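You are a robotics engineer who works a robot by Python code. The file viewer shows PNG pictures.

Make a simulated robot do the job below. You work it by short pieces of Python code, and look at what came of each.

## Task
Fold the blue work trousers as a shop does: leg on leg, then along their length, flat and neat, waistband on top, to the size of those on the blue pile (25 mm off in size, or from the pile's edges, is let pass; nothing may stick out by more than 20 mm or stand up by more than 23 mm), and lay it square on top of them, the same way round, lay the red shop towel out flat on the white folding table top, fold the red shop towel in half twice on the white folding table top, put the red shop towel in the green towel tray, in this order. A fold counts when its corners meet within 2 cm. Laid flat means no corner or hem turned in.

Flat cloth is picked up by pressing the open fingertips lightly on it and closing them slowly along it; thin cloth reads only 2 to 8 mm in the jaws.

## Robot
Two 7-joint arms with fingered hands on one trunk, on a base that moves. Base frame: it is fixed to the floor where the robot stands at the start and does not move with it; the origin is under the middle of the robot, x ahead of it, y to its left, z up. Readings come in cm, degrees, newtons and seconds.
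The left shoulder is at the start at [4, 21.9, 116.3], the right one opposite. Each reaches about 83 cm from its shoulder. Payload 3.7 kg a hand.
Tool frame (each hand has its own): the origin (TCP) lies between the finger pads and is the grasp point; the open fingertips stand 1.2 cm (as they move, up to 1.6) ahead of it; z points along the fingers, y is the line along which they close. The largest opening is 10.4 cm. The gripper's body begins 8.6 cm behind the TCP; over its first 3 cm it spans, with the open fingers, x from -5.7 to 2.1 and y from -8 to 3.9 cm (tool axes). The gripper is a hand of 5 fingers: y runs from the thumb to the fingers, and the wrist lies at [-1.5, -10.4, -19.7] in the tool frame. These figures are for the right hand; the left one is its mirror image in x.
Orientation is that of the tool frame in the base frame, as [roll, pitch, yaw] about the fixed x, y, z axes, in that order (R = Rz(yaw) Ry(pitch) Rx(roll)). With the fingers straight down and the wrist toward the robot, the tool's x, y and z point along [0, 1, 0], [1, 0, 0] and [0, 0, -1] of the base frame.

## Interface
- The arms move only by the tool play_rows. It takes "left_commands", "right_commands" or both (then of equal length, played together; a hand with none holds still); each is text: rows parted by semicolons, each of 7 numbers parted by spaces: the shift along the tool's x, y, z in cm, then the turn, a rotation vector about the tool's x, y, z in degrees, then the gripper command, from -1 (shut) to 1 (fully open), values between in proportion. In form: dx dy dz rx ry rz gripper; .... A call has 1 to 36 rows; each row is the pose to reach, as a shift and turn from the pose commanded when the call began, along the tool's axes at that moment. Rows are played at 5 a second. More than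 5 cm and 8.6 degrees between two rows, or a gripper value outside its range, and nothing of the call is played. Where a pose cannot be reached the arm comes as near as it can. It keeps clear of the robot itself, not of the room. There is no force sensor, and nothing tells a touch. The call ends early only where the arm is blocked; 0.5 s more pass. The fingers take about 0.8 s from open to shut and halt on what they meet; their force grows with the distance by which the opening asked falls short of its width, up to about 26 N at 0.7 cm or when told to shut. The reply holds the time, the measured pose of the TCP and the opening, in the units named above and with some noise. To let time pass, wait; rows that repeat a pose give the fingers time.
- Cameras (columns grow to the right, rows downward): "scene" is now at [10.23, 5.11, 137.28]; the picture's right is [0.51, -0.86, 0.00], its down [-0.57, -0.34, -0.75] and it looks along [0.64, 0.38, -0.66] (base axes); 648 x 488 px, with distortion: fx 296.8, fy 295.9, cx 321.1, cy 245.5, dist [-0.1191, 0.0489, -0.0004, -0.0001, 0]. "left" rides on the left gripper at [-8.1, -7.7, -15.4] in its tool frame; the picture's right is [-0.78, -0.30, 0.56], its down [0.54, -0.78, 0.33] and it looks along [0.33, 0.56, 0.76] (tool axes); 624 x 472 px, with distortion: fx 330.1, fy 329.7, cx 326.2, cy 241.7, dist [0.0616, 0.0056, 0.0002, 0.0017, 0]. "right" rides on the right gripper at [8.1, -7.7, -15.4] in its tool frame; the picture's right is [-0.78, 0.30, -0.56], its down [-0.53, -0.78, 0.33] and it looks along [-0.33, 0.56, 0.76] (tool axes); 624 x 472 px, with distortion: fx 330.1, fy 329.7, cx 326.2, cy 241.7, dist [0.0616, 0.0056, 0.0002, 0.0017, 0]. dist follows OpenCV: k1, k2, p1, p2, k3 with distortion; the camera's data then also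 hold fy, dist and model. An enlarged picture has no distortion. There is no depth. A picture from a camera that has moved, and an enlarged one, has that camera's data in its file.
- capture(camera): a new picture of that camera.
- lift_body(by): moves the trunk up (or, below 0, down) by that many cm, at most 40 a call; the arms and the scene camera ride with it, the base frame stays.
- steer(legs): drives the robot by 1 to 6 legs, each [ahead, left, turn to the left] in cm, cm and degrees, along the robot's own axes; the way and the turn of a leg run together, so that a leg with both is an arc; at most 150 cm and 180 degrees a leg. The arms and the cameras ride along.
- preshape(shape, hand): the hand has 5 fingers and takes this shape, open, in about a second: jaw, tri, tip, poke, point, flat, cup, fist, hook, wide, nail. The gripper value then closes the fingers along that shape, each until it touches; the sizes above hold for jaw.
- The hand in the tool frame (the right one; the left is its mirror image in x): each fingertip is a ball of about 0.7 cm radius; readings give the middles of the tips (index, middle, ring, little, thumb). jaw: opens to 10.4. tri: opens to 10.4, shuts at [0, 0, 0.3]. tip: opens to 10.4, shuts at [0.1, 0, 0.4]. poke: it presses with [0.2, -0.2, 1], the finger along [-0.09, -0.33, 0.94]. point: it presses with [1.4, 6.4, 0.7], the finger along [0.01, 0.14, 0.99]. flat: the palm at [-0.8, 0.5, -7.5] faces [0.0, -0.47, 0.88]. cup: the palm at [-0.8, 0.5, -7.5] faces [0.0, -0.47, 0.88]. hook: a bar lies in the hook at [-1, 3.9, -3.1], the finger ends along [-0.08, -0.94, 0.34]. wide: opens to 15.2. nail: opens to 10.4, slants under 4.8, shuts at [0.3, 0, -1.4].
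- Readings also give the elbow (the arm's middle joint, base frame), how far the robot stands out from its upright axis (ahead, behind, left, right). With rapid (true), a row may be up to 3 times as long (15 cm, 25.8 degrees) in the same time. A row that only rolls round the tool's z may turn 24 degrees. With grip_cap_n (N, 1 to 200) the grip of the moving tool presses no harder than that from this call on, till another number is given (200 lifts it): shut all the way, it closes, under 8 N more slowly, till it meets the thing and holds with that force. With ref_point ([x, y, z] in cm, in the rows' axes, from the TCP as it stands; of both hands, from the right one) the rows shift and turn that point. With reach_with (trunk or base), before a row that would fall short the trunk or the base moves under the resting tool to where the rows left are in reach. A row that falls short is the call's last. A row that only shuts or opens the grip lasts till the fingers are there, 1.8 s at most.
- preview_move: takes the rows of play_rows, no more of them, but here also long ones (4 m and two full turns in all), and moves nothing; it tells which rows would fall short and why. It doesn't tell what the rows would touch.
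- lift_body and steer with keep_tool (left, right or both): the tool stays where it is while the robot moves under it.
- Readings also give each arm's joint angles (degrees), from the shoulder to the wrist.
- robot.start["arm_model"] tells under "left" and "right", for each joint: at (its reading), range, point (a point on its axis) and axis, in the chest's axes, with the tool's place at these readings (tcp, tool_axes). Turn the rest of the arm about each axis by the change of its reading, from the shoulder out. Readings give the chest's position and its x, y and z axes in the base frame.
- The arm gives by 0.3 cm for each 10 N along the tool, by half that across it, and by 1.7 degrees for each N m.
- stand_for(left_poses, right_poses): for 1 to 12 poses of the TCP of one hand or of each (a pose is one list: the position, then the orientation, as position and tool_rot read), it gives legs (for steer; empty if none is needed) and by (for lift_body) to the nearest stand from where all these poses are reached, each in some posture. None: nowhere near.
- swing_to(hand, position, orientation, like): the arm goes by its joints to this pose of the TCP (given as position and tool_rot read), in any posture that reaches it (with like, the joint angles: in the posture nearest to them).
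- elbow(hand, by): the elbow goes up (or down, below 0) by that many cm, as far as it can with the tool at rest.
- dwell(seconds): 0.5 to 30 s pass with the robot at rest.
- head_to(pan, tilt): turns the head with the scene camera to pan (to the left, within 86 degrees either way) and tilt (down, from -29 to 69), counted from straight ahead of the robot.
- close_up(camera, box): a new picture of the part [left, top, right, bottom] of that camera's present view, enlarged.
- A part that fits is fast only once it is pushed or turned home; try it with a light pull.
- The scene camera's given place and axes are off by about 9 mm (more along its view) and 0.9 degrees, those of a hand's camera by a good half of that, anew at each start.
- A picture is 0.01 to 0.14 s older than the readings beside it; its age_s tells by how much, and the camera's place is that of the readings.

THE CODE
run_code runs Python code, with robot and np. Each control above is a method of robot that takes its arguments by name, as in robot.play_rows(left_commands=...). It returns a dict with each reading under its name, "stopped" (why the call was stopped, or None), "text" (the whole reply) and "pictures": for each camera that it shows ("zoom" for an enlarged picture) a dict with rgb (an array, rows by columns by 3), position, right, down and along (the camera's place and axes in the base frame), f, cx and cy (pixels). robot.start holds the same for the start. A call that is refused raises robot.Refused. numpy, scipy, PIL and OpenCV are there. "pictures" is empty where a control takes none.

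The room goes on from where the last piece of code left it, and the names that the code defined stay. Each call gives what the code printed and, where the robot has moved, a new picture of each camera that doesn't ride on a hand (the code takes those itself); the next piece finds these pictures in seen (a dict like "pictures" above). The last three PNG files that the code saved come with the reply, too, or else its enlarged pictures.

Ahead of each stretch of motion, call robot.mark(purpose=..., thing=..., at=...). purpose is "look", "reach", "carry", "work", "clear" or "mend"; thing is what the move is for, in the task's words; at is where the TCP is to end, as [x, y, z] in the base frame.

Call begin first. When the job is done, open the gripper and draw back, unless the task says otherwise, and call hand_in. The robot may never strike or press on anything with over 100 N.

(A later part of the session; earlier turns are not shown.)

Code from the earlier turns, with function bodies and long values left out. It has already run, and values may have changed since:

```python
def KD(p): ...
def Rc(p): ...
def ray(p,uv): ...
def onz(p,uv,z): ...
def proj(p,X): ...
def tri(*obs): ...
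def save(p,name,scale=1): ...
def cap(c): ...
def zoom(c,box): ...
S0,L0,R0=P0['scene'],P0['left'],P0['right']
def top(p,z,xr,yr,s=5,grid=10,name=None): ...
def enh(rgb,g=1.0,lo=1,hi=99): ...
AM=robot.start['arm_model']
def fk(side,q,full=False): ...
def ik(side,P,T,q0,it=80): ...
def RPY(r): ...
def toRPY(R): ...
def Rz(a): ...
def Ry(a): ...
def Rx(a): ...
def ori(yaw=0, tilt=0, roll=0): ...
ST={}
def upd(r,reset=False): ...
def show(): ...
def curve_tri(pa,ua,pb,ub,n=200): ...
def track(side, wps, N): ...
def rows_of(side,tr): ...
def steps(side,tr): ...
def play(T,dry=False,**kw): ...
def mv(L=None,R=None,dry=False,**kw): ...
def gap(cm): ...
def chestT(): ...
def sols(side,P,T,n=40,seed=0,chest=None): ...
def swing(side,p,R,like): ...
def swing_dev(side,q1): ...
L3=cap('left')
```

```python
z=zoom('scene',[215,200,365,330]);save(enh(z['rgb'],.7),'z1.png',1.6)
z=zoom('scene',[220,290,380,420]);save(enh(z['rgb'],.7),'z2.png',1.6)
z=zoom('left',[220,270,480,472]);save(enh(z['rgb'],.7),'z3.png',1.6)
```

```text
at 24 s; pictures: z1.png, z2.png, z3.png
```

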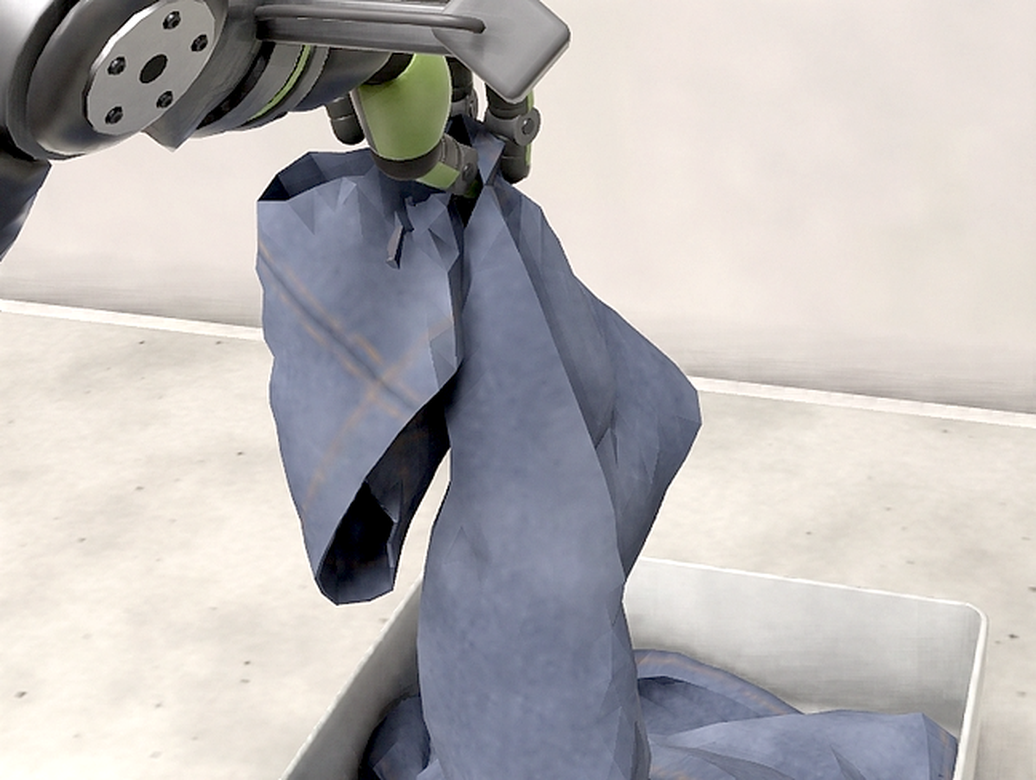

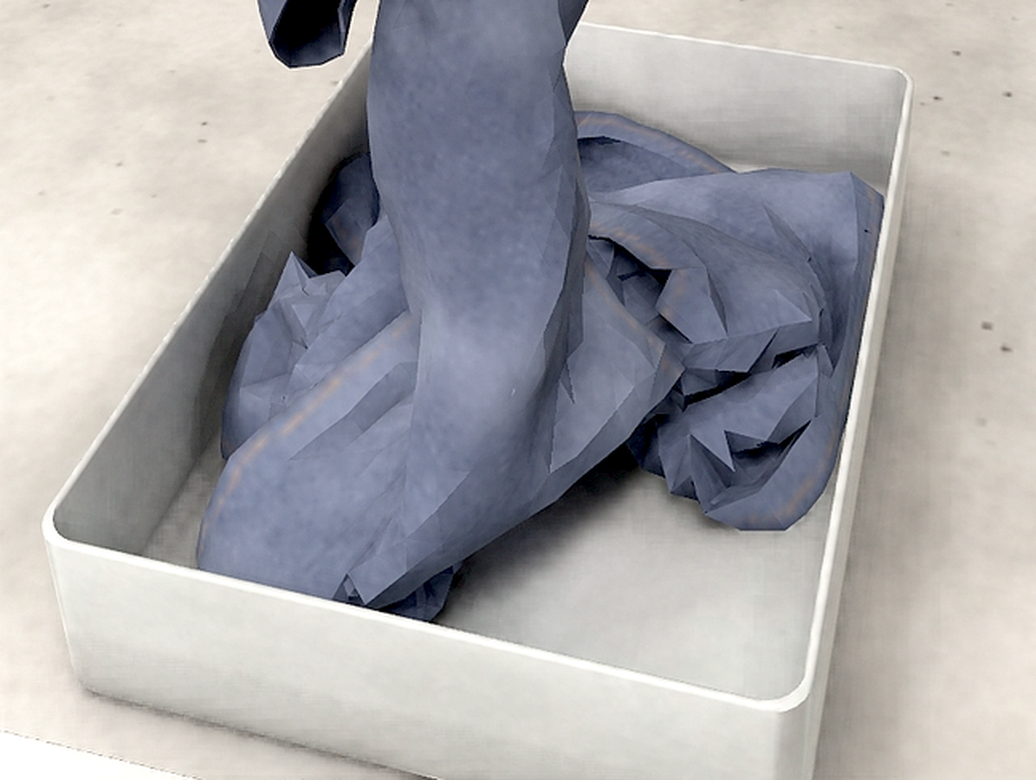

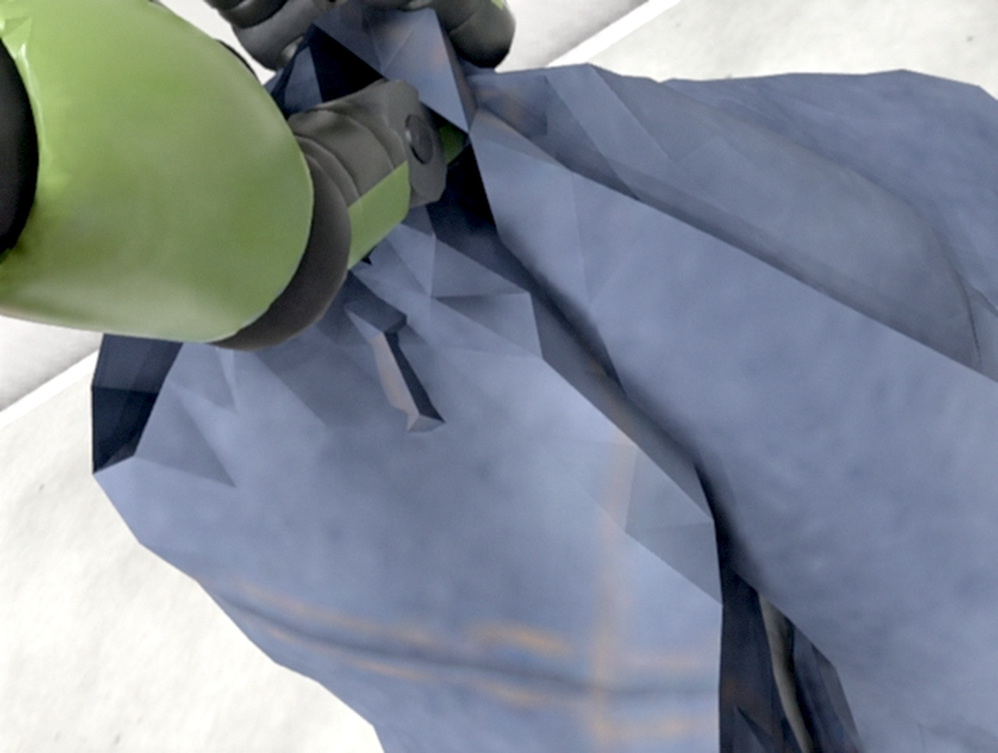

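```python
robot.mark(purpose='carry',thing='blue work trousers',at=[60,14,168])
r=upd(robot.lift_body(by=6.5),True);show()
Lw=[(20,(60,14,168),ori(-8,55),-1)]
r=mv(Lw,dry=True)
if 'every row' in r['text']:
    r=mv(Lw);show();print(ST['left_fingertips'])
    P3=cap('scene');save(P3,'s.png',1.6)
```

```text
left [66.06, 19.98, 124.41] [150.4, 0.0, 84.8] gap 0.23 q [75.3, 33.1, -39.1, 92.0, 35.6, -76.0, 31.0] elb [30.86, 38.11, 117.21] cmd [ 66.06  19.98 124.41]
right [37.87, -42.26, 98.63] [155.1, 0.0, 89.7] gap 10.37 q [93.4, 113.6, -116.7, 131.5, -162.8, 22.4, -116.4] elb [-7.04, -51.77, 121.22] cmd [ 37.87 -42.26  98.63]
t 25.7 base [0.19, 0.19, 0.3] chest [0.35, -0.06, 122.56] stopped None
{'left': (np.float64(3.32), np.float64(1.91))} 20
every row is in reach
left fingertips at the last pose, as now bent (base frame): [[60.3, 12.7, 168.5], [60.8, 15.0, 168.6], [60.2, 16.6, 168.3], [59.5, 18.3, 169.1], [59.6, 13.9, 167.9]]
left [59.59, 14.18, 168.11] [124.5, -0.1, 82.3] gap 0.08 q [129.3, 8.0, -35.1, 40.4, 35.3, -68.9, 13.6] elb [27.5, 25.18, 143.97] cmd [ 60.  14. 168.]
right [37.88, -42.27, 98.6] [155.1, 0.1, 89.7] gap 10.37 q [93.9, 113.5, -117.5, 131.4, -163.4, 22.4, -116.0] elb [-6.84, -51.83, 120.88] cmd [ 37.87 -42.26  98.63]
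t 30.9 base [0.19, 0.19, 0.3] chest [0.23, -0.27, 122.61] stopped None
[[-0.35, 0.47, 0.26], [1.28, 1.32, 0.63], [2.78, 0.48, 0.09], [4.33, 0.45, -1.11], [0.79, 0.01, -0.13]]
at 31 s; pictures: scene, s.png
```

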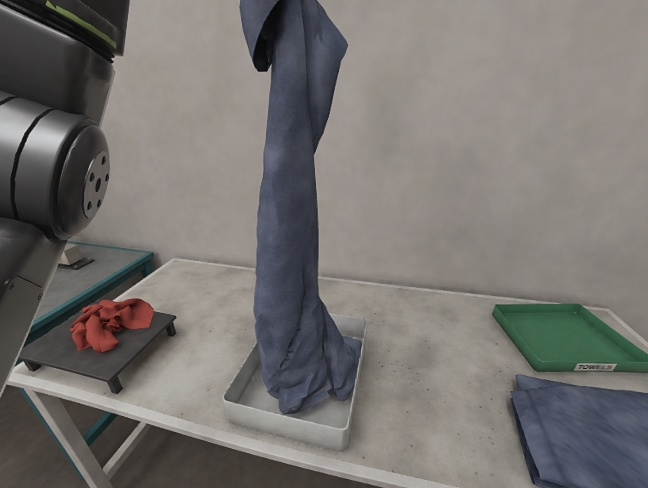

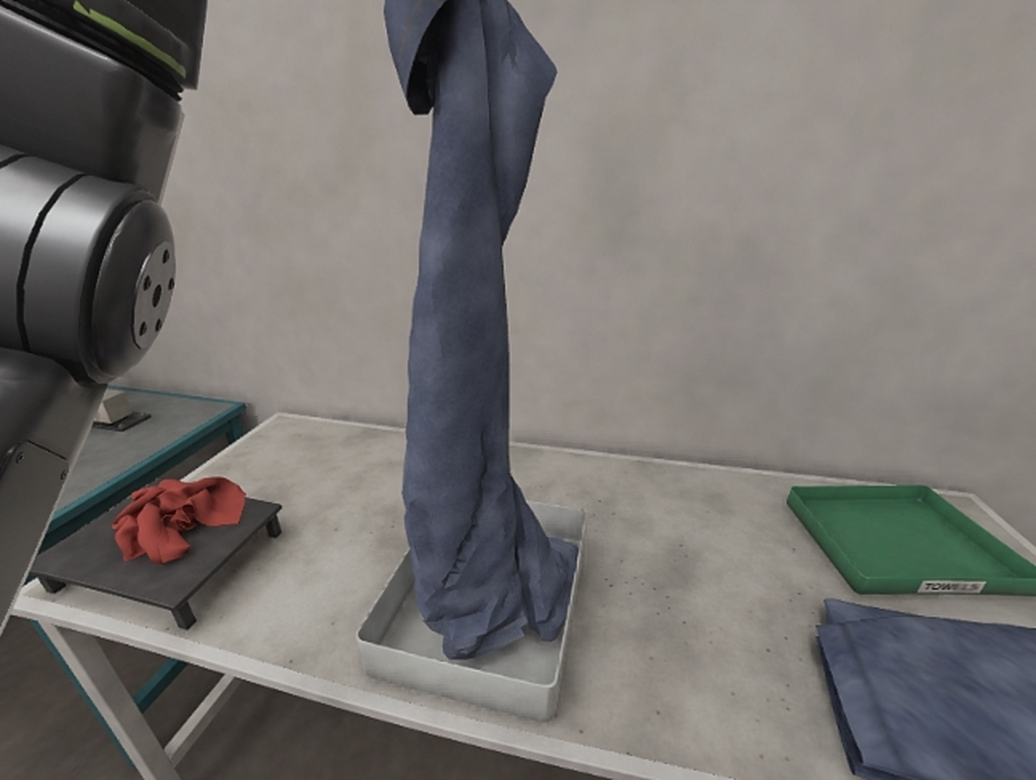

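```python
z=zoom('scene',[225,290,395,425]);save(enh(z['rgb'],.7),'z1.png',1.6);Zs=z
z=zoom('left',[220,200,480,420]);save(enh(z['rgb'],.7),'z3.png',1.4)
save(cap('right'),'r.png',1.4)
```

```text
at 35 s; pictures: z1.png, z3.png, r.png
```

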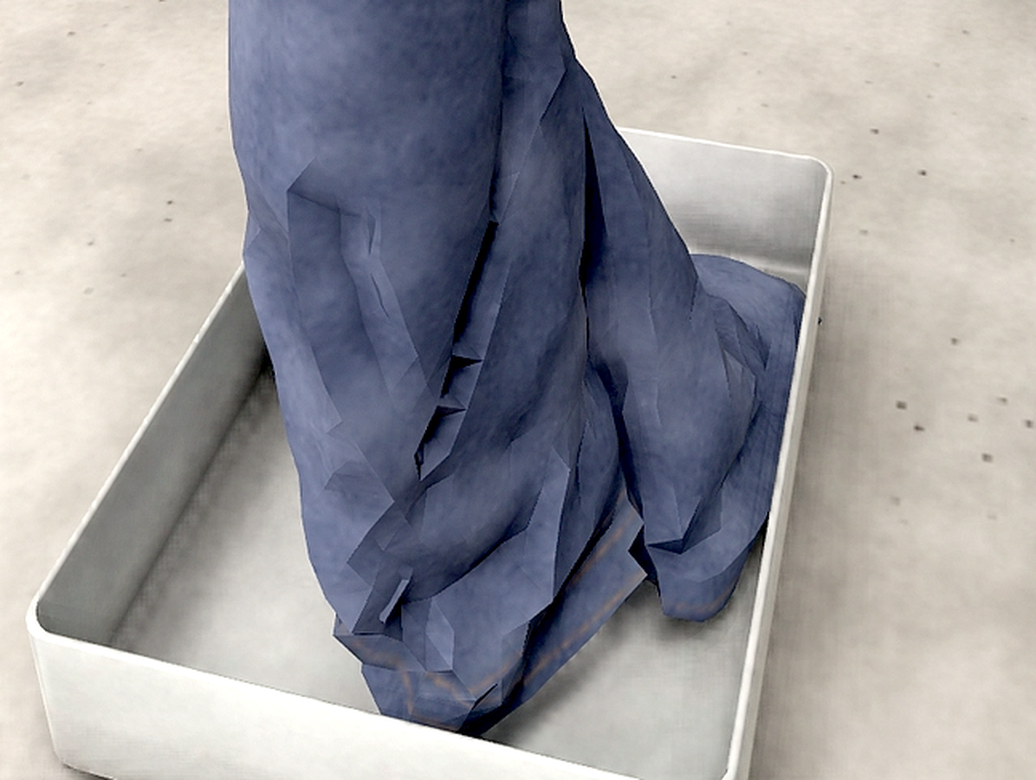

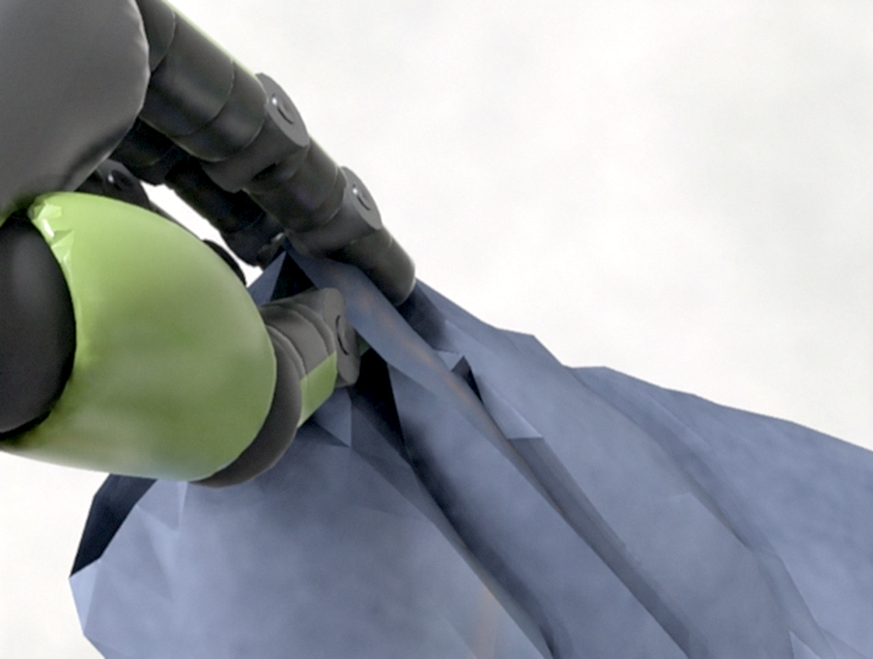

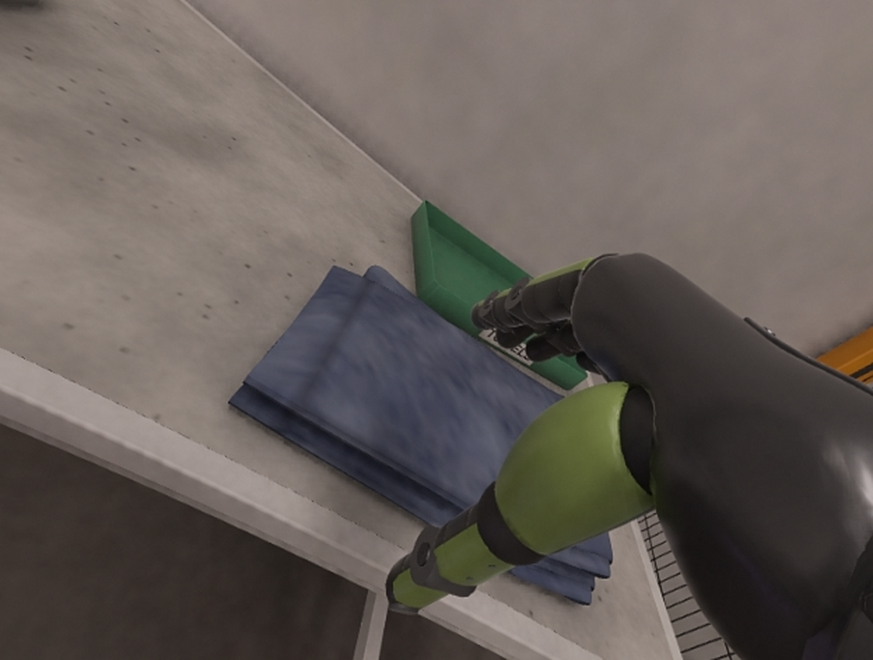

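```python
robot.mark(purpose='look',thing='room between robot and white folding table',at=[60,14,168])
r=upd(robot.head_to(pan=8,tilt=62));print(ST['left_fingertips'],ST['left_finger_gap'],ST['stands out'])
P4=cap('scene');save(P4,'s.png',1.5)
for zz in (0,20,30,40,60): print(zz,onz(R0,[(20,447),(100,452),(138,468)],zz))
```

```text
[[-0.35, 0.47, 0.26], [1.28, 1.32, 0.63], [2.78, 0.48, 0.09], [4.33, 0.45, -1.11], [0.79, 0.01, -0.13]] 0.08 [62.0, 29.4, 32.3, 58.6]
0 [[20.3  19.25  0.  ]
 [23.27  2.35  0.  ]
 [22.29 -8.9   0.  ]]
20 [[22.46 18.85 20.  ]
 [24.96  4.63 20.  ]
 [24.14 -4.83 20.  ]]
30 [[23.54 18.65 30.  ]
 [25.81  5.78 30.  ]
 [25.06 -2.79 30.  ]]
40 [[24.63 18.46 40.  ]
 [26.66  6.92 40.  ]
 [25.99 -0.76 40.  ]]
60 [[26.79 18.06 60.  ]
 [28.35  9.2  60.  ]
 [27.84  3.31 60.  ]]
at 37 s; pictures: scene, s.png
```

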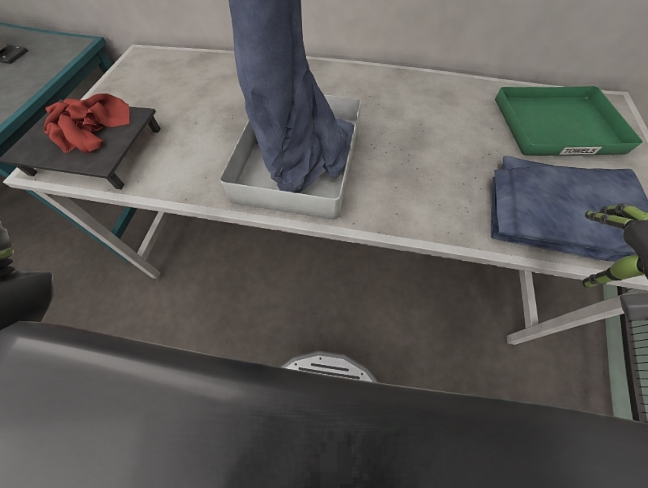

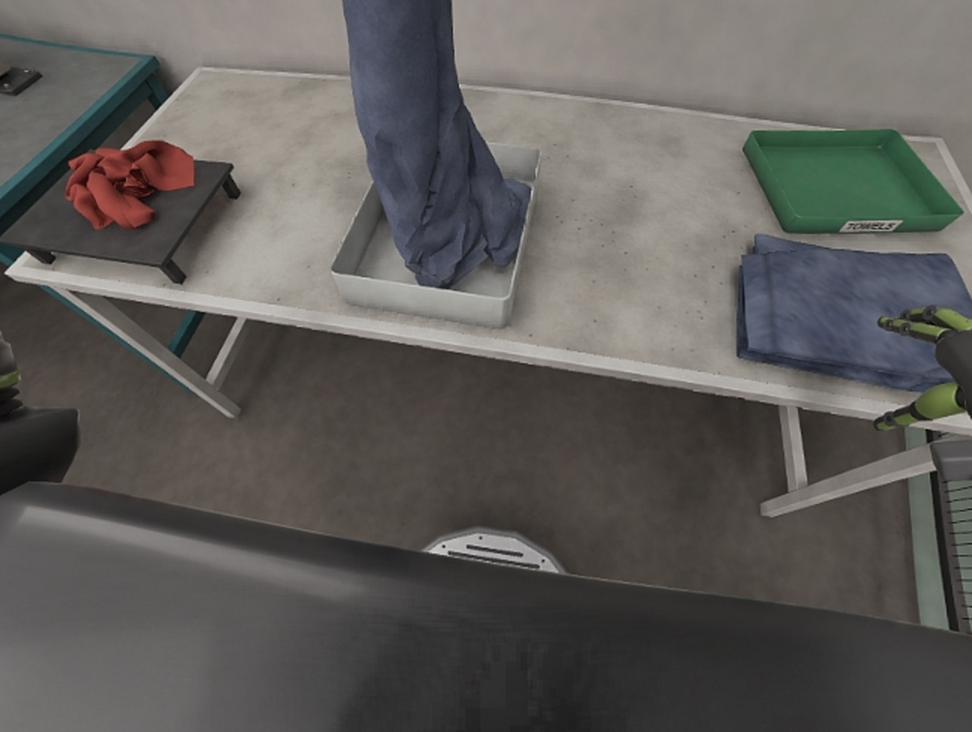

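```python
print(tri((P4,(322,352)),(R0,(75,449))))
robot.mark(purpose='carry',thing='blue work trousers',at=[68,50,180])
r=upd(robot.steer(legs=[[17,16,0]],keep_tool='left'),True);show()
Lw=[(8,(62,20,181),ori(-10,78),-1),(20,(68,52,180),ori(10,78),-1)]
r=mv(Lw,dry=True)
if 'every row' in r['text']:
    r=mv(Lw);show();print(ST['left_fingertips'])
    r=upd(robot.head_to(pan=18,tilt=42))
    P5=cap('scene');save(P5,'s.png',1.6)
```

```text
(array([25.06,  6.12, 15.25]), [3.34, 3.34])
left [59.59, 13.62, 167.99] [124.7, -0.1, 81.9] gap 0.08 q [136.1, -2.8, -38.7, 62.9, 30.4, -95.2, 37.0] elb [42.19, 34.9, 146.93] cmd [ 59.59  13.62 167.99]
right [54.68, -26.51, 98.66] [155.0, -0.1, 89.5] gap 10.37 q [94.3, 113.3, -118.0, 131.4, -163.8, 22.7, -115.7] elb [10.02, -35.73, 120.87] cmd [ 54.68 -26.51  98.66]
t 42.6 base [16.86, 16.25, -0.4] chest [17.33, 15.71, 122.8] stopped None
{'left': (np.float64(3.79), np.float64(3.81))} 20
every row is in reach
left fingertips at the last pose, as now bent (base frame): [[68.6, 51.8, 180.6], [68.7, 53.5, 181.2], [67.8, 54.9, 180.5], [66.3, 56.1, 180.8], [67.9, 52.8, 180.1]]
left [68.08, 52.06, 179.99] [101.8, -0.1, 100.0] gap 0.02 q [136.5, 25.5, -36.3, 44.0, 29.3, -56.2, 6.1] elb [40.12, 50.57, 144.84] cmd [ 68.  52. 180.]
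right [54.76, -26.43, 98.58] [155.1, 0.0, 89.4] gap 10.37 q [94.2, 113.4, -117.9, 131.2, -163.7, 22.4, -115.8] elb [10.02, -35.73, 120.87] cmd [ 54.68 -26.51  98.66]
t 47.9 base [16.86, 16.25, -0.4] chest [17.42, 15.92, 122.87] stopped None
[[-0.3, 0.46, 0.28], [1.37, 1.37, 0.68], [2.78, 0.48, 0.09], [4.33, 0.45, -1.11], [0.79, 0.01, -0.13]]
at 49 s; pictures: scene, s.png
```

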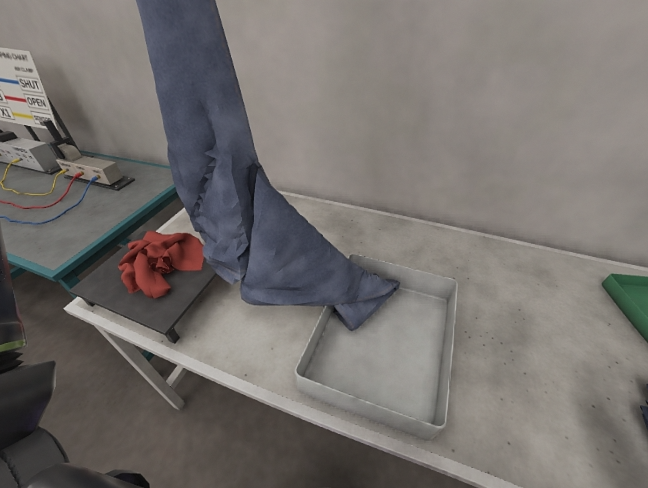

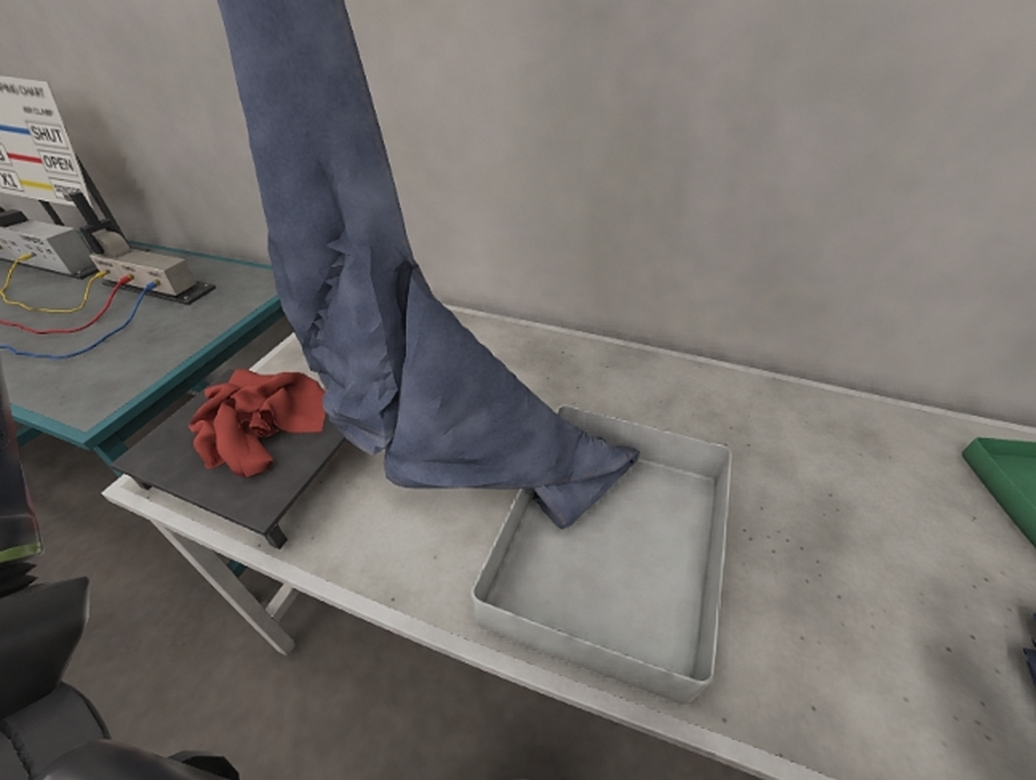

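```python
z=zoom('scene',[300,240,420,340]);save(enh(z['rgb'],.7),'z1.png',1.5);Zs=z
z=zoom('scene',[150,130,350,320]);save(enh(z['rgb'],.7),'z2.png',1.5)
print(proj(P5,[(51.3,30.9,87.5),(49.5,2.5,87.3),(87,28.7,87.5),(86.7,.2,87)]))
print(onz(P5,[(296,374),(440,430),(349,255),(458,279)],87.4))
print(onz(P5,[(398,286),(352,330)],82))
```

```text
[[297.56 371.62]
 [446.18 425.58]
 [351.06 254.09]
 [456.92 278.62]]
[[50.79 31.04 87.4 ]
 [48.43  3.56 87.4 ]
 [86.59 29.18 87.4 ]
 [86.24  0.06 87.4 ]]
[[84.24 14.5  82.  ]
 [67.15 23.37 82.  ]]
at 53 s; pictures: z1.png, z2.png
```

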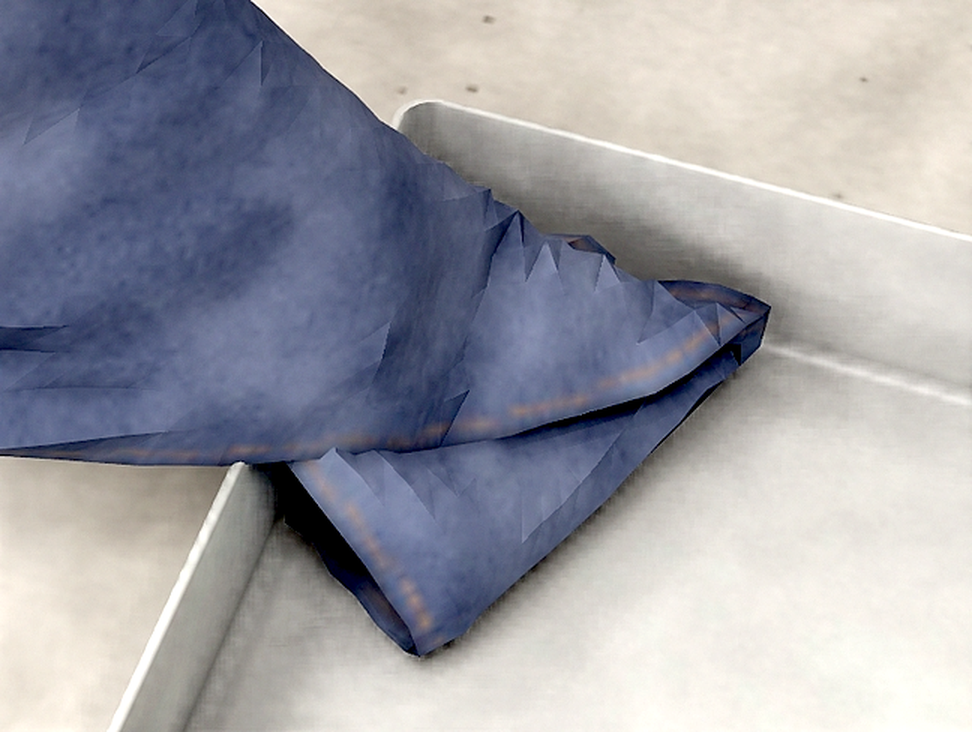

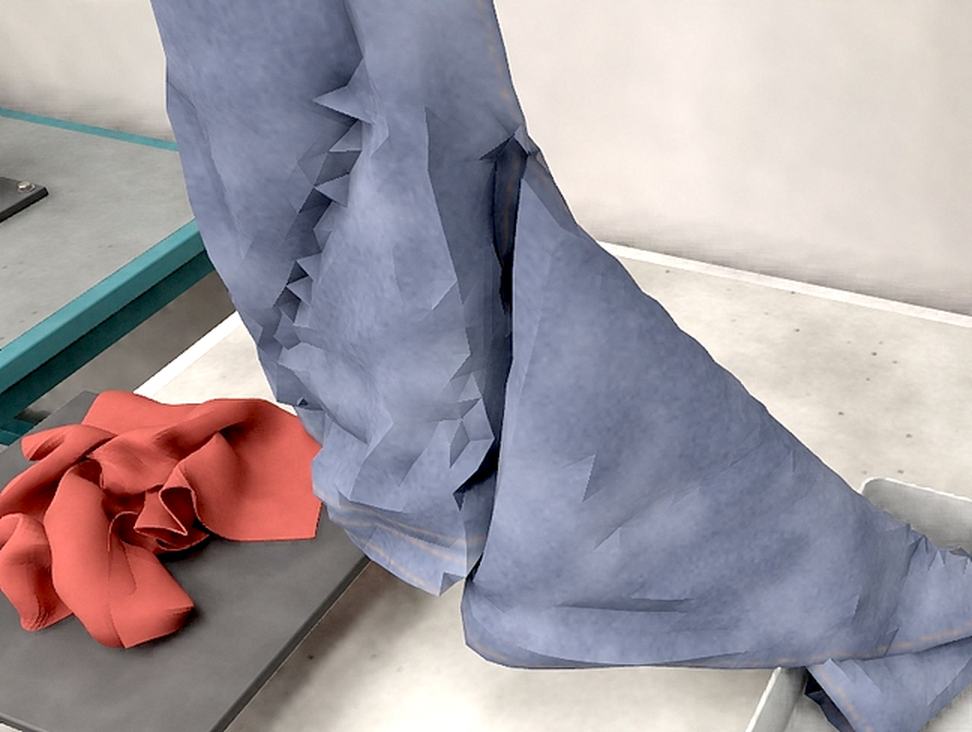

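```python
print(onz(Zs,[(420/1.5,655/1.5),(300/1.5,462/1.5),(600/1.5,500/1.5)],80.6))
for P_,T_ in[((67,14,97),ori(15,10)),((70.5,23,81),ori(15,5))]:
    print(P_)
    for o in sols('right',P_,T_,14):
        if o[0]>15: print(o,swing_dev('right',o[1]))
r=mv(R=[(12,(67,14,97),ori(15,10),gap(6)),(18,(70.5,23,83),ori(15,5),gap(6))],dry=True)
```

```text
[[67.79 23.55 80.6 ]
 [74.26 29.55 80.6 ]
 [75.89 18.8  80.6 ]]
(67, 14, 97)
(np.float64(31.7), array([ 69.,  28., -83., 112.,  28., -77.,  70.]), array([ 48., -20., 113.])) (np.float64(24.4), np.float64(0.0))
(np.float64(20.1), array([  97.,   24., -114.,  112., -144.,   62.,  -85.]), array([ 51., -18., 126.])) (np.float64(6.9), np.float64(0.0))
(np.float64(30.4), array([  99.,   23., -117.,  112.,   36.,  -61.,   97.]), array([ 51., -18., 127.])) (np.float64(19.1), np.float64(0.0))
(70.5, 23, 81)
(np.float64(29.3), array([ 56.,   6., -87.,  75.,  19., -60.,  68.]), array([ 48.,  -8., 105.])) (np.float64(23.8), np.float64(0.0))
(np.float64(28.0), array([  69.,    5., -105.,   75.,   27.,  -55.,   83.]), array([ 50.,  -7., 111.])) (np.float64(20.7), np.float64(0.0))
(np.float64(16.0), array([  76.,    2., -116.,   75., -148.,   51.,  -88.]), array([ 52.,  -6., 114.])) (np.float64(12.0), np.float64(0.0))
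{'right': (np.float64(4.82), np.float64(2.45))} 18
right hand would fall short: row 5, 6, 7, 8 (row 5: joint 3, 5 at its end (1 is at the shoulder); short by 3.3 cm and 1.0 degrees; another posture of the arm reaches the last pose; with reach_with the robot looks for a place from which the rows are in reach)
right fingertips at the last pose, as now bent (base frame): [[76.0, 25.0, 83.0], [76.6, 23.4, 82.9], [77.0, 21.7, 83.3], [77.0, 20.2, 85.2], [64.9, 21.4, 82.1]]
at 55 s; pictures: scene
```

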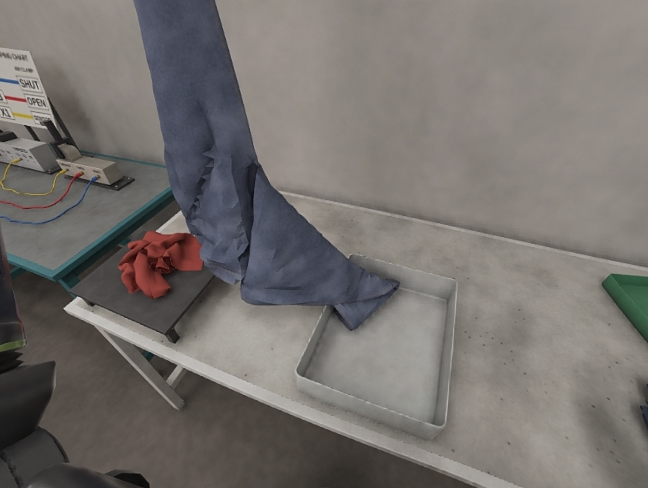

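```python
def sols(side,P,T,n=40,seed=0,chest=None):
    c,C=chest or chestT();Pl=C.T@(np.array(P,float)-c);Tl=C.T@T
    rg=np.array(AM[side]['range']);rng=np.random.default_rng(seed);out=[]
    for i in range(n):
        q0=np.array([rng.uniform(10,110),rng.uniform(0,80),rng.uniform(-100,10),rng.uniform(30,130),rng.uniform(0,90),-rng.uniform(20,100),rng.uniform(-40,90)])
        q,e=ik(side,Pl,Tl,q0)
        if e<.1:
            m=np.min(np.minimum(q-rg[:,0],rg[:,1]-q));el=C@fk(side,q,True)[2][3]+c
            out.append((round(float(m),1),q.round(0),el.round(0)))
    return sorted(out,key=lambda o:o[2][2])
for P_,T_ in[((67,14,100),ori(25,15)),((66,4,100),ori(20,15)),((64,-5,100),ori(15,15))]:
    print(P_)
    for o in sols('right',P_,T_,14):
        if o[0]>20: print(o,swing_dev('right',o[1]))
```

```text
(67, 14, 100)
(27.8, array([ 34.,  11., -36., 116.,  15., -85.,  21.]), array([ 40., -11.,  98.])) (np.float64(28.6), np.float64(0.0))
(27.8, array([ 36.,  14., -39., 116.,  17., -84.,  25.]), array([ 40., -13.,  99.])) (np.float64(28.1), np.float64(0.0))
(27.8, array([ 38.,  16., -42., 116.,  18., -83.,  28.]), array([ 41., -14.,  99.])) (np.float64(27.6), np.float64(0.0))
(27.8, array([ 44.,  22., -50., 116.,  22., -80.,  37.]), array([ 43., -17., 102.])) (np.float64(26.4), np.float64(0.0))
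(27.8, array([ 47.,  24., -53., 116.,  23., -78.,  40.]), array([ 43., -18., 104.])) (np.float64(25.7), np.float64(0.0))
(27.8, array([ 50.,  27., -57., 116.,  25., -77.,  44.]), array([ 44., -19., 105.])) (np.float64(25.5), np.float64(0.0))
(27.8, array([ 53.,  28., -60., 116.,  26., -76.,  46.]), array([ 45., -20., 106.])) (np.float64(25.1), np.float64(0.0))
(27.8, array([ 53.,  28., -60., 116.,  26., -76.,  47.]), array([ 45., -20., 106.])) (np.float64(25.1), np.float64(0.0))
(27.8, array([ 55.,  29., -63., 116.,  26., -75.,  48.]), array([ 45., -20., 107.])) (np.float64(24.7), np.float64(0.0))
(27.8, array([ 59.,  30., -67., 116.,  27., -73.,  52.]), array([ 46., -21., 109.])) (np.float64(24.0), np.float64(0.0))
(27.8, array([ 62.,  31., -71., 116.,  28., -71.,  55.]), array([ 46., -21., 110.])) (np.float64(23.5), np.float64(0.0))
(27.8, array([ 76.,  34., -86., 116.,  31., -65.,  67.]), array([ 48., -22., 116.])) (np.float64(21.6), np.float64(0.0))
(27.8, array([ 79.,  34., -91., 116.,  31., -63.,  70.]), array([ 48., -22., 118.])) (np.float64(21.1), np.float64(0.0))
(66, 4, 100)
(64, -5, 100)
at 55 s; pictures: none, as the robot has not moved
```

```python
for P_,T_ in[((68,8,100),ori(20,10)),((68,-2,100),ori(15,10)),((66,-12,100),ori(10,10))]:
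    print(P_)
    for o in sols('right',P_,T_,14):
        if o[0]>10 and o[2][2]>104: print(o,swing_dev('right',o[1]))
```

```text
(68, 8, 100)
(28.3, array([ 50.,  32., -51., 116.,  31., -80.,  41.]), array([ 43., -22., 106.])) (np.float64(27.0), np.float64(0.0))
(28.3, array([ 49.,  32., -51., 116.,  31., -81.,  41.]), array([ 43., -22., 106.])) (np.float64(27.4), np.float64(0.0))
(28.3, array([ 53.,  34., -56., 116.,  33., -78.,  44.]), array([ 43., -23., 107.])) (np.float64(26.5), np.float64(0.0))
(28.3, array([ 56.,  35., -59., 116.,  34., -77.,  47.]), array([ 44., -23., 109.])) (np.float64(26.0), np.float64(0.0))
(28.3, array([ 60.,  37., -65., 116.,  35., -74.,  50.]), array([ 44., -24., 110.])) (np.float64(25.2), np.float64(0.0))
(28.3, array([ 63.,  38., -68., 116.,  36., -73.,  53.]), array([ 45., -25., 112.])) (np.float64(24.8), np.float64(0.0))
(28.3, array([ 76.,  41., -84., 116.,  39., -66.,  62.]), array([ 46., -26., 117.])) (np.float64(22.6), np.float64(0.0))
(28.3, array([ 81.,  41., -89., 116.,  40., -64.,  65.]), array([ 46., -26., 119.])) (np.float64(21.9), np.float64(0.0))
(68, -2, 100)
(25.0, array([ 44.,  46., -42., 119.,  38., -75.,  38.]), array([ 38., -28., 107.])) (np.float64(26.6), np.float64(0.0))
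(25.0, array([ 44.,  46., -43., 119.,  38., -75.,  38.]), array([ 38., -28., 107.])) (np.float64(26.8), np.float64(0.0))
(25.0, array([ 48.,  49., -48., 119.,  39., -72.,  41.]), array([ 38., -29., 109.])) (np.float64(25.6), np.float64(0.0))
(25.0, array([ 56.,  53., -59., 119.,  41., -68.,  47.]), array([ 39., -31., 112.])) (np.float64(24.3), np.float64(0.0))
(25.0, array([ 59.,  54., -63., 119.,  41., -67.,  49.]), array([ 39., -31., 113.])) (np.float64(23.8), np.float64(0.0))
(25.0, array([ 61.,  54., -65., 119.,  41., -66.,  50.]), array([ 39., -31., 114.])) (np.float64(23.4), np.float64(0.0))
(25.0, array([ 75.,  56., -82., 119.,  42., -60.,  57.]), array([ 39., -32., 118.])) (np.float64(21.2), np.float64(0.0))
(25.0, array([ 80.,  57., -88., 119.,  42., -58.,  60.]), array([ 40., -32., 119.])) (np.float64(20.3), np.float64(0.0))
(66, -12, 100)
(22.8, array([ 24.,  51., -16., 121.,  43., -75.,  25.]), array([ 31., -31., 105.])) (np.float64(28.5), np.float64(0.0))
(22.8, array([ 26.,  55., -21., 121.,  44., -72.,  29.]), array([ 31., -32., 107.])) (np.float64(27.4), np.float64(0.0))
(22.8, array([ 33.,  63., -32., 121.,  46., -65.,  36.]), array([ 31., -34., 111.])) (np.float64(24.5), np.float64(0.0))
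(22.8, array([ 34.,  63., -34., 121.,  46., -65.,  36.]), array([ 31., -34., 111.])) (np.float64(24.7), np.float64(0.0))
(22.8, array([ 36.,  65., -37., 121.,  46., -64.,  38.]), array([ 31., -35., 112.])) (np.float64(24.3), np.float64(0.0))
(22.8, array([ 57.,  71., -63., 121.,  47., -56.,  47.]), array([ 31., -36., 117.])) (np.float64(21.1), np.float64(0.0))
(22.8, array([ 57.,  71., -63., 121.,  47., -56.,  47.]), array([ 31., -36., 117.])) (np.float64(21.1), np.float64(0.0))
(22.8, array([ 57.,  71., -63., 121.,  47., -56.,  47.]), array([ 31., -36., 117.])) (np.float64(21.1), np.float64(0.0))
(22.8, array([ 73.,  73., -81., 121.,  47., -52.,  51.]), array([ 32., -36., 120.])) (np.float64(19.2), np.float64(0.0))
(22.8, array([ 79.,  73., -88., 121.,  47., -50.,  53.]), array([ 32., -36., 121.])) (np.float64(18.4), np.float64(0.0))
at 55 s; pictures: none, as the robot has not moved
```

```python
robot.mark(purpose='reach',thing='blue work trousers, second leg',at=[70,23,81])
try:
    r=swing('right',(66,-12,100),ori(10,10),[79,73,-88,121,47,-50,53]);show()
    Rw=[(9,(68,17,96),ori(20,8),gap(6)),(14,(70,22.5,88),ori(20,3),gap(5.5))]
    r=mv(R=Rw,dry=True)
    if 'every row' in r['text']:
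        r=mv(R=Rw);show();R3=cap('right');save(R3,'r.png',1.5);print(ST['right_fingertips'])
except robot.Refused as e: print(e)
```

```text
left [67.97, 52.11, 179.98] [101.8, -0.1, 100.0] gap 0.02 q [137.0, 25.9, -37.6, 44.2, 30.2, -56.2, 6.7] elb [40.07, 50.54, 144.95] cmd [ 68.  52. 180.]
right [65.99, -11.93, 100.05] [170.3, 0.0, 99.9] gap 10.37 q [78.4, 73.7, -87.1, 121.3, 47.5, -50.3, 52.1] elb [31.62, -35.82, 120.88] cmd [ 66. -12. 100.]
t 60.2 base [16.86, 16.25, -0.4] chest [17.41, 16.07, 122.85] stopped None
{'right': (np.float64(4.46), np.float64(1.5))} 14
every row is in reach
right fingertips at the last pose, as now bent (base frame): [[75.3, 25.0, 88.0], [75.9, 23.5, 87.9], [76.5, 21.9, 88.3], [76.7, 20.4, 90.2], [64.5, 20.5, 87.5]]
left [68.11, 52.36, 180.02] [101.7, 0.1, 100.1] gap 0.02 q [137.0, 25.9, -37.6, 44.5, 30.1, -56.6, 6.9] elb [39.95, 50.58, 145.45] cmd [ 68.  52. 180.]
right [70.25, 22.77, 88.06] [177.0, 0.1, 110.2] gap 5.4 q [68.8, 11.4, -91.1, 85.7, 33.1, -62.9, 66.0] elb [50.09, -10.09, 111.29] cmd [70.  22.5 88. ]
t 63.6 base [16.86, 16.25, -0.4] chest [17.62, 16.19, 122.86] stopped None
[[0.6, 3.39, 0.35], [-1.13, 3.45, 0.34], [-2.73, 3.55, 0.01], [-4.16, 3.77, -1.14], [-0.01, -3.49, 0.28]]
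at 64 s; pictures: scene, r.png
```

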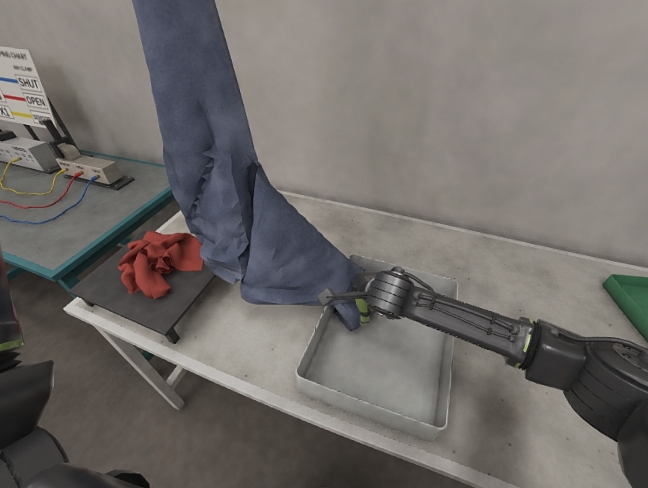

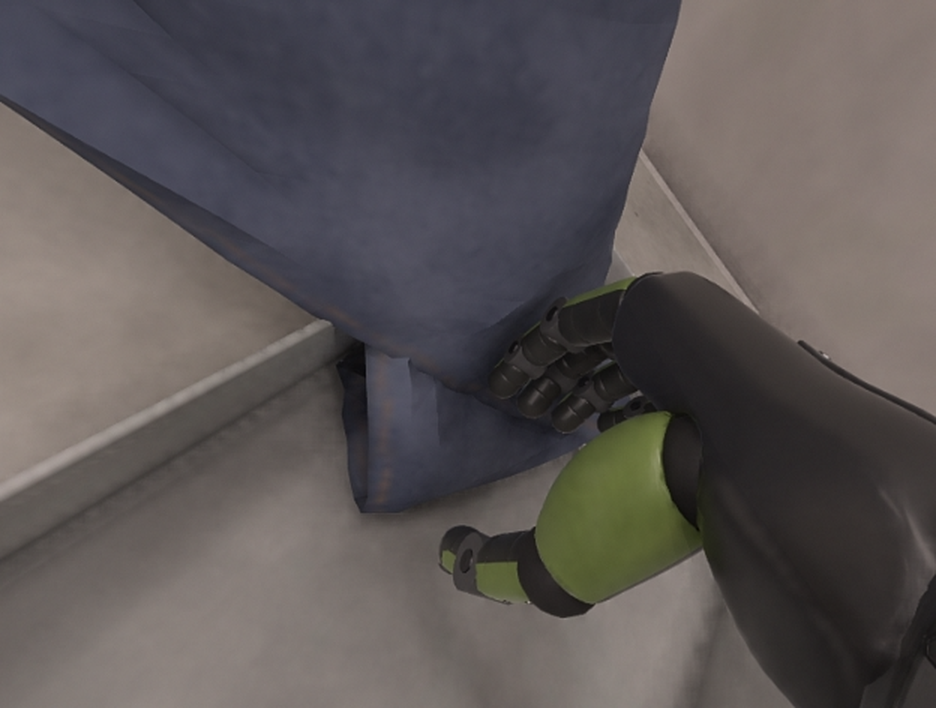

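```python
print('corner',tri((Zs,(420/1.5,655/1.5)),(R3,(362/1.5,512/1.5))))
print('hem top',tri((Zs,(333/1.5,450/1.5)),(R3,(409/1.5,359/1.5))))
print('rim',tri((Zs,(238/1.5,466/1.5)),(R3,(322/1.5,322/1.5))))
def tips(side):
    return np.array(ST[side+'_position'])+np.array(ST[side+'_fingertips'])@RPY(ST[side+'_tool_rot']).T
print(tips('right'),proj(R3,tips('right'))*1.5)
for o in curve_tri(Zs,np.array([(350,452),(450,443),(550,425),(650,395)])/1.5,R3,np.array([(330,325),(410,360),(480,397),(560,430),(600,440)])/1.5): print(o)
```

```text
corner (array([68.01, 23.43, 80.54]), [0.2, 0.2])
hem top (array([69.76, 27.34, 88.33]), [0.28, 0.28])
rim (array([71.29, 31.02, 83.57]), [0.03, 0.03])
[[73.24 24.51 87.89]
 [73.89 22.91 87.9 ]
 [74.52 21.43 88.24]
 [75.16 20.15 89.4 ]
 [67.   21.56 87.6 ]] [[494.33 375.2 ]
 [525.76 395.06]
 [558.4  409.8 ]
 [601.46 415.39]
 [451.34 541.99]]
(array([75.69, 28.  , 80.01]), 0.0, 41)
(array([79.63, 24.84, 76.83]), 0.01, 74)
(array([80.38, 21.21, 78.46]), 0.0, 111)
(array([80.37, 17.81, 81.58]), 0.0, 152)
at 64 s; pictures: none, as the robot has not moved
```

```python
r=mv(R=[(6,(70.3,23.4,81.3),ori(20,0),None)]);show();print(ST['right_fingertips']);print(tips('right'))
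R3=cap('right');save(R3,'r.png',1.5)
```

```text
left [67.93, 52.3, 180.02] [101.7, 0.0, 100.2] gap 0.02 q [136.8, 25.9, -37.6, 44.3, 30.1, -56.3, 6.9] elb [40.22, 50.24, 145.16] cmd [ 68.  52. 180.]
right [70.49, 23.64, 82.51] [178.3, -0.1, 110.2] gap 5.27 q [63.3, 6.7, -92.0, 74.3, 30.4, -56.4, 64.1] elb [49.42, -7.92, 108.6] cmd [70.3 23.4 81.3]
t 66.1 base [16.86, 16.24, -0.4] chest [17.35, 16.09, 122.85] stopped None
[[0.56, 3.24, 0.36], [-1.09, 3.23, 0.36], [-2.73, 3.55, 0.01], [-4.16, 3.77, -1.14], [-0.01, -3.49, 0.28]]
[[73.35 25.29 82.25]
 [73.91 23.74 82.24]
 [74.76 22.3  82.6 ]
 [75.43 21.02 83.75]
 [67.23 22.43 82.13]]
at 66 s; pictures: scene, r.png
```

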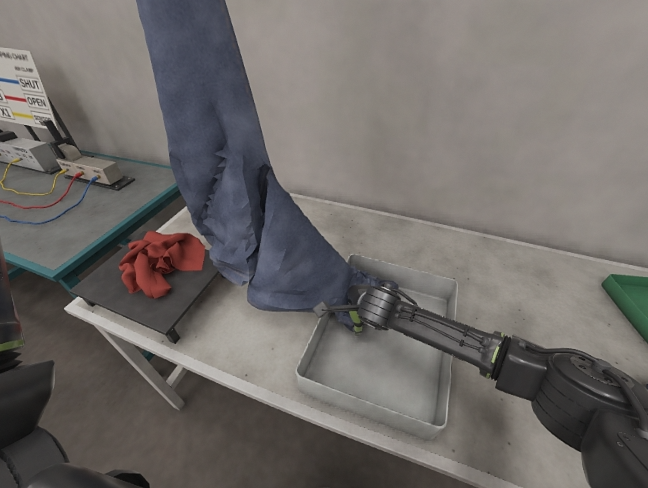

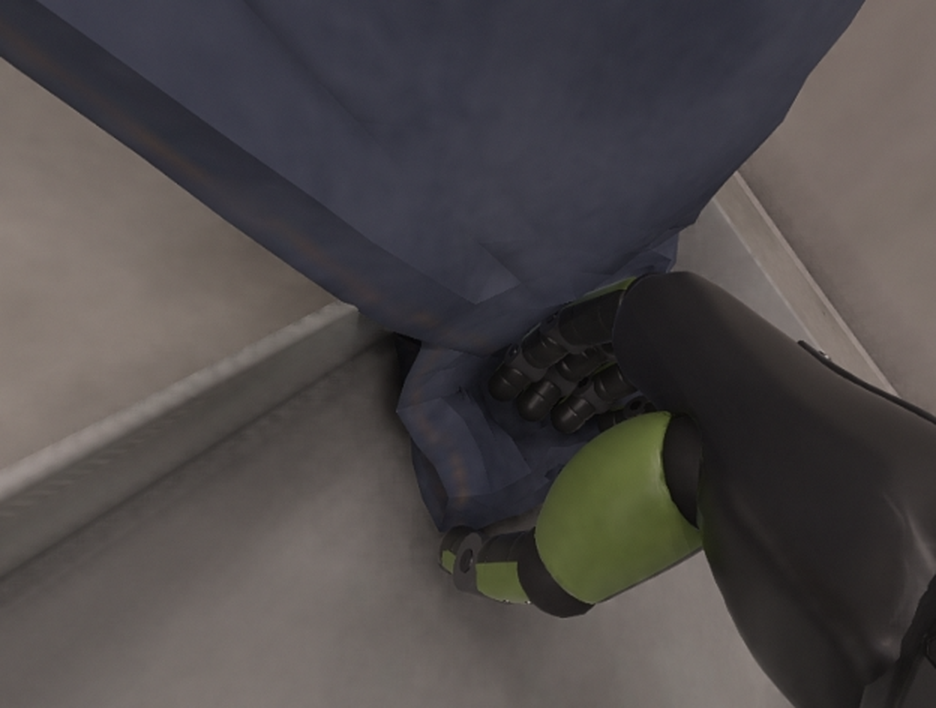

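```python
r=mv(R=[(2,(70.3,23.4,82.0),None,gap(4.5)),(9,(70.3,23.4,82.0),None,-1),(11,None,None,-1)]);show();print(ST['right_fingertips'])
robot.mark(purpose='carry',thing='blue work trousers, second leg',at=[66,28,108])
r=mv(R=[(10,(66,24,104),ori(20,15),-1)]);show();print(ST['right_fingertips'])
R3=cap('right');save(R3,'r.png',1.5)
```

```text
left [68.01, 52.24, 180.01] [101.7, 0.0, 100.2] gap 0.02 q [137.0, 25.9, -37.6, 44.4, 30.1, -56.5, 6.9] elb [40.2, 50.7, 145.43] cmd [ 68.  52. 180.]
right [70.45, 23.72, 82.55] [179.2, -0.2, 110.2] gap 1.0 q [63.7, 6.7, -91.7, 74.4, 31.8, -57.0, 63.3] elb [49.34, -7.68, 108.8] cmd [70.3 23.4 82. ]
t 72.5 base [16.86, 16.25, -0.4] chest [17.5, 16.33, 122.85] stopped None
[[0.68, 1.51, 0.44], [-1.19, 1.01, 0.26], [-2.77, 0.76, 0.01], [-4.28, 1.0, -1.24], [0.19, 0.06, -0.1]]
left [68.04, 52.27, 180.01] [101.7, 0.1, 100.1] gap 0.02 q [137.2, 25.8, -37.6, 44.2, 30.1, -56.5, 6.8] elb [40.2, 50.7, 145.43] cmd [ 68.  52. 180.]
right [65.99, 24.02, 103.94] [165.4, 0.2, 109.9] gap 0.42 q [79.0, 14.0, -83.2, 109.1, 31.6, -81.9, 73.8] elb [51.49, -11.83, 117.27] cmd [ 66.  24. 104.]
t 75.7 base [16.86, 16.25, -0.4] chest [17.56, 16.25, 122.77] stopped None
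[[0.9, 1.57, 0.49], [-1.04, 0.52, 0.23], [-2.82, 0.29, -0.01], [-4.23, 0.66, -1.2], [0.35, 0.16, -0.19]]
at 76 s; pictures: scene, r.png
```

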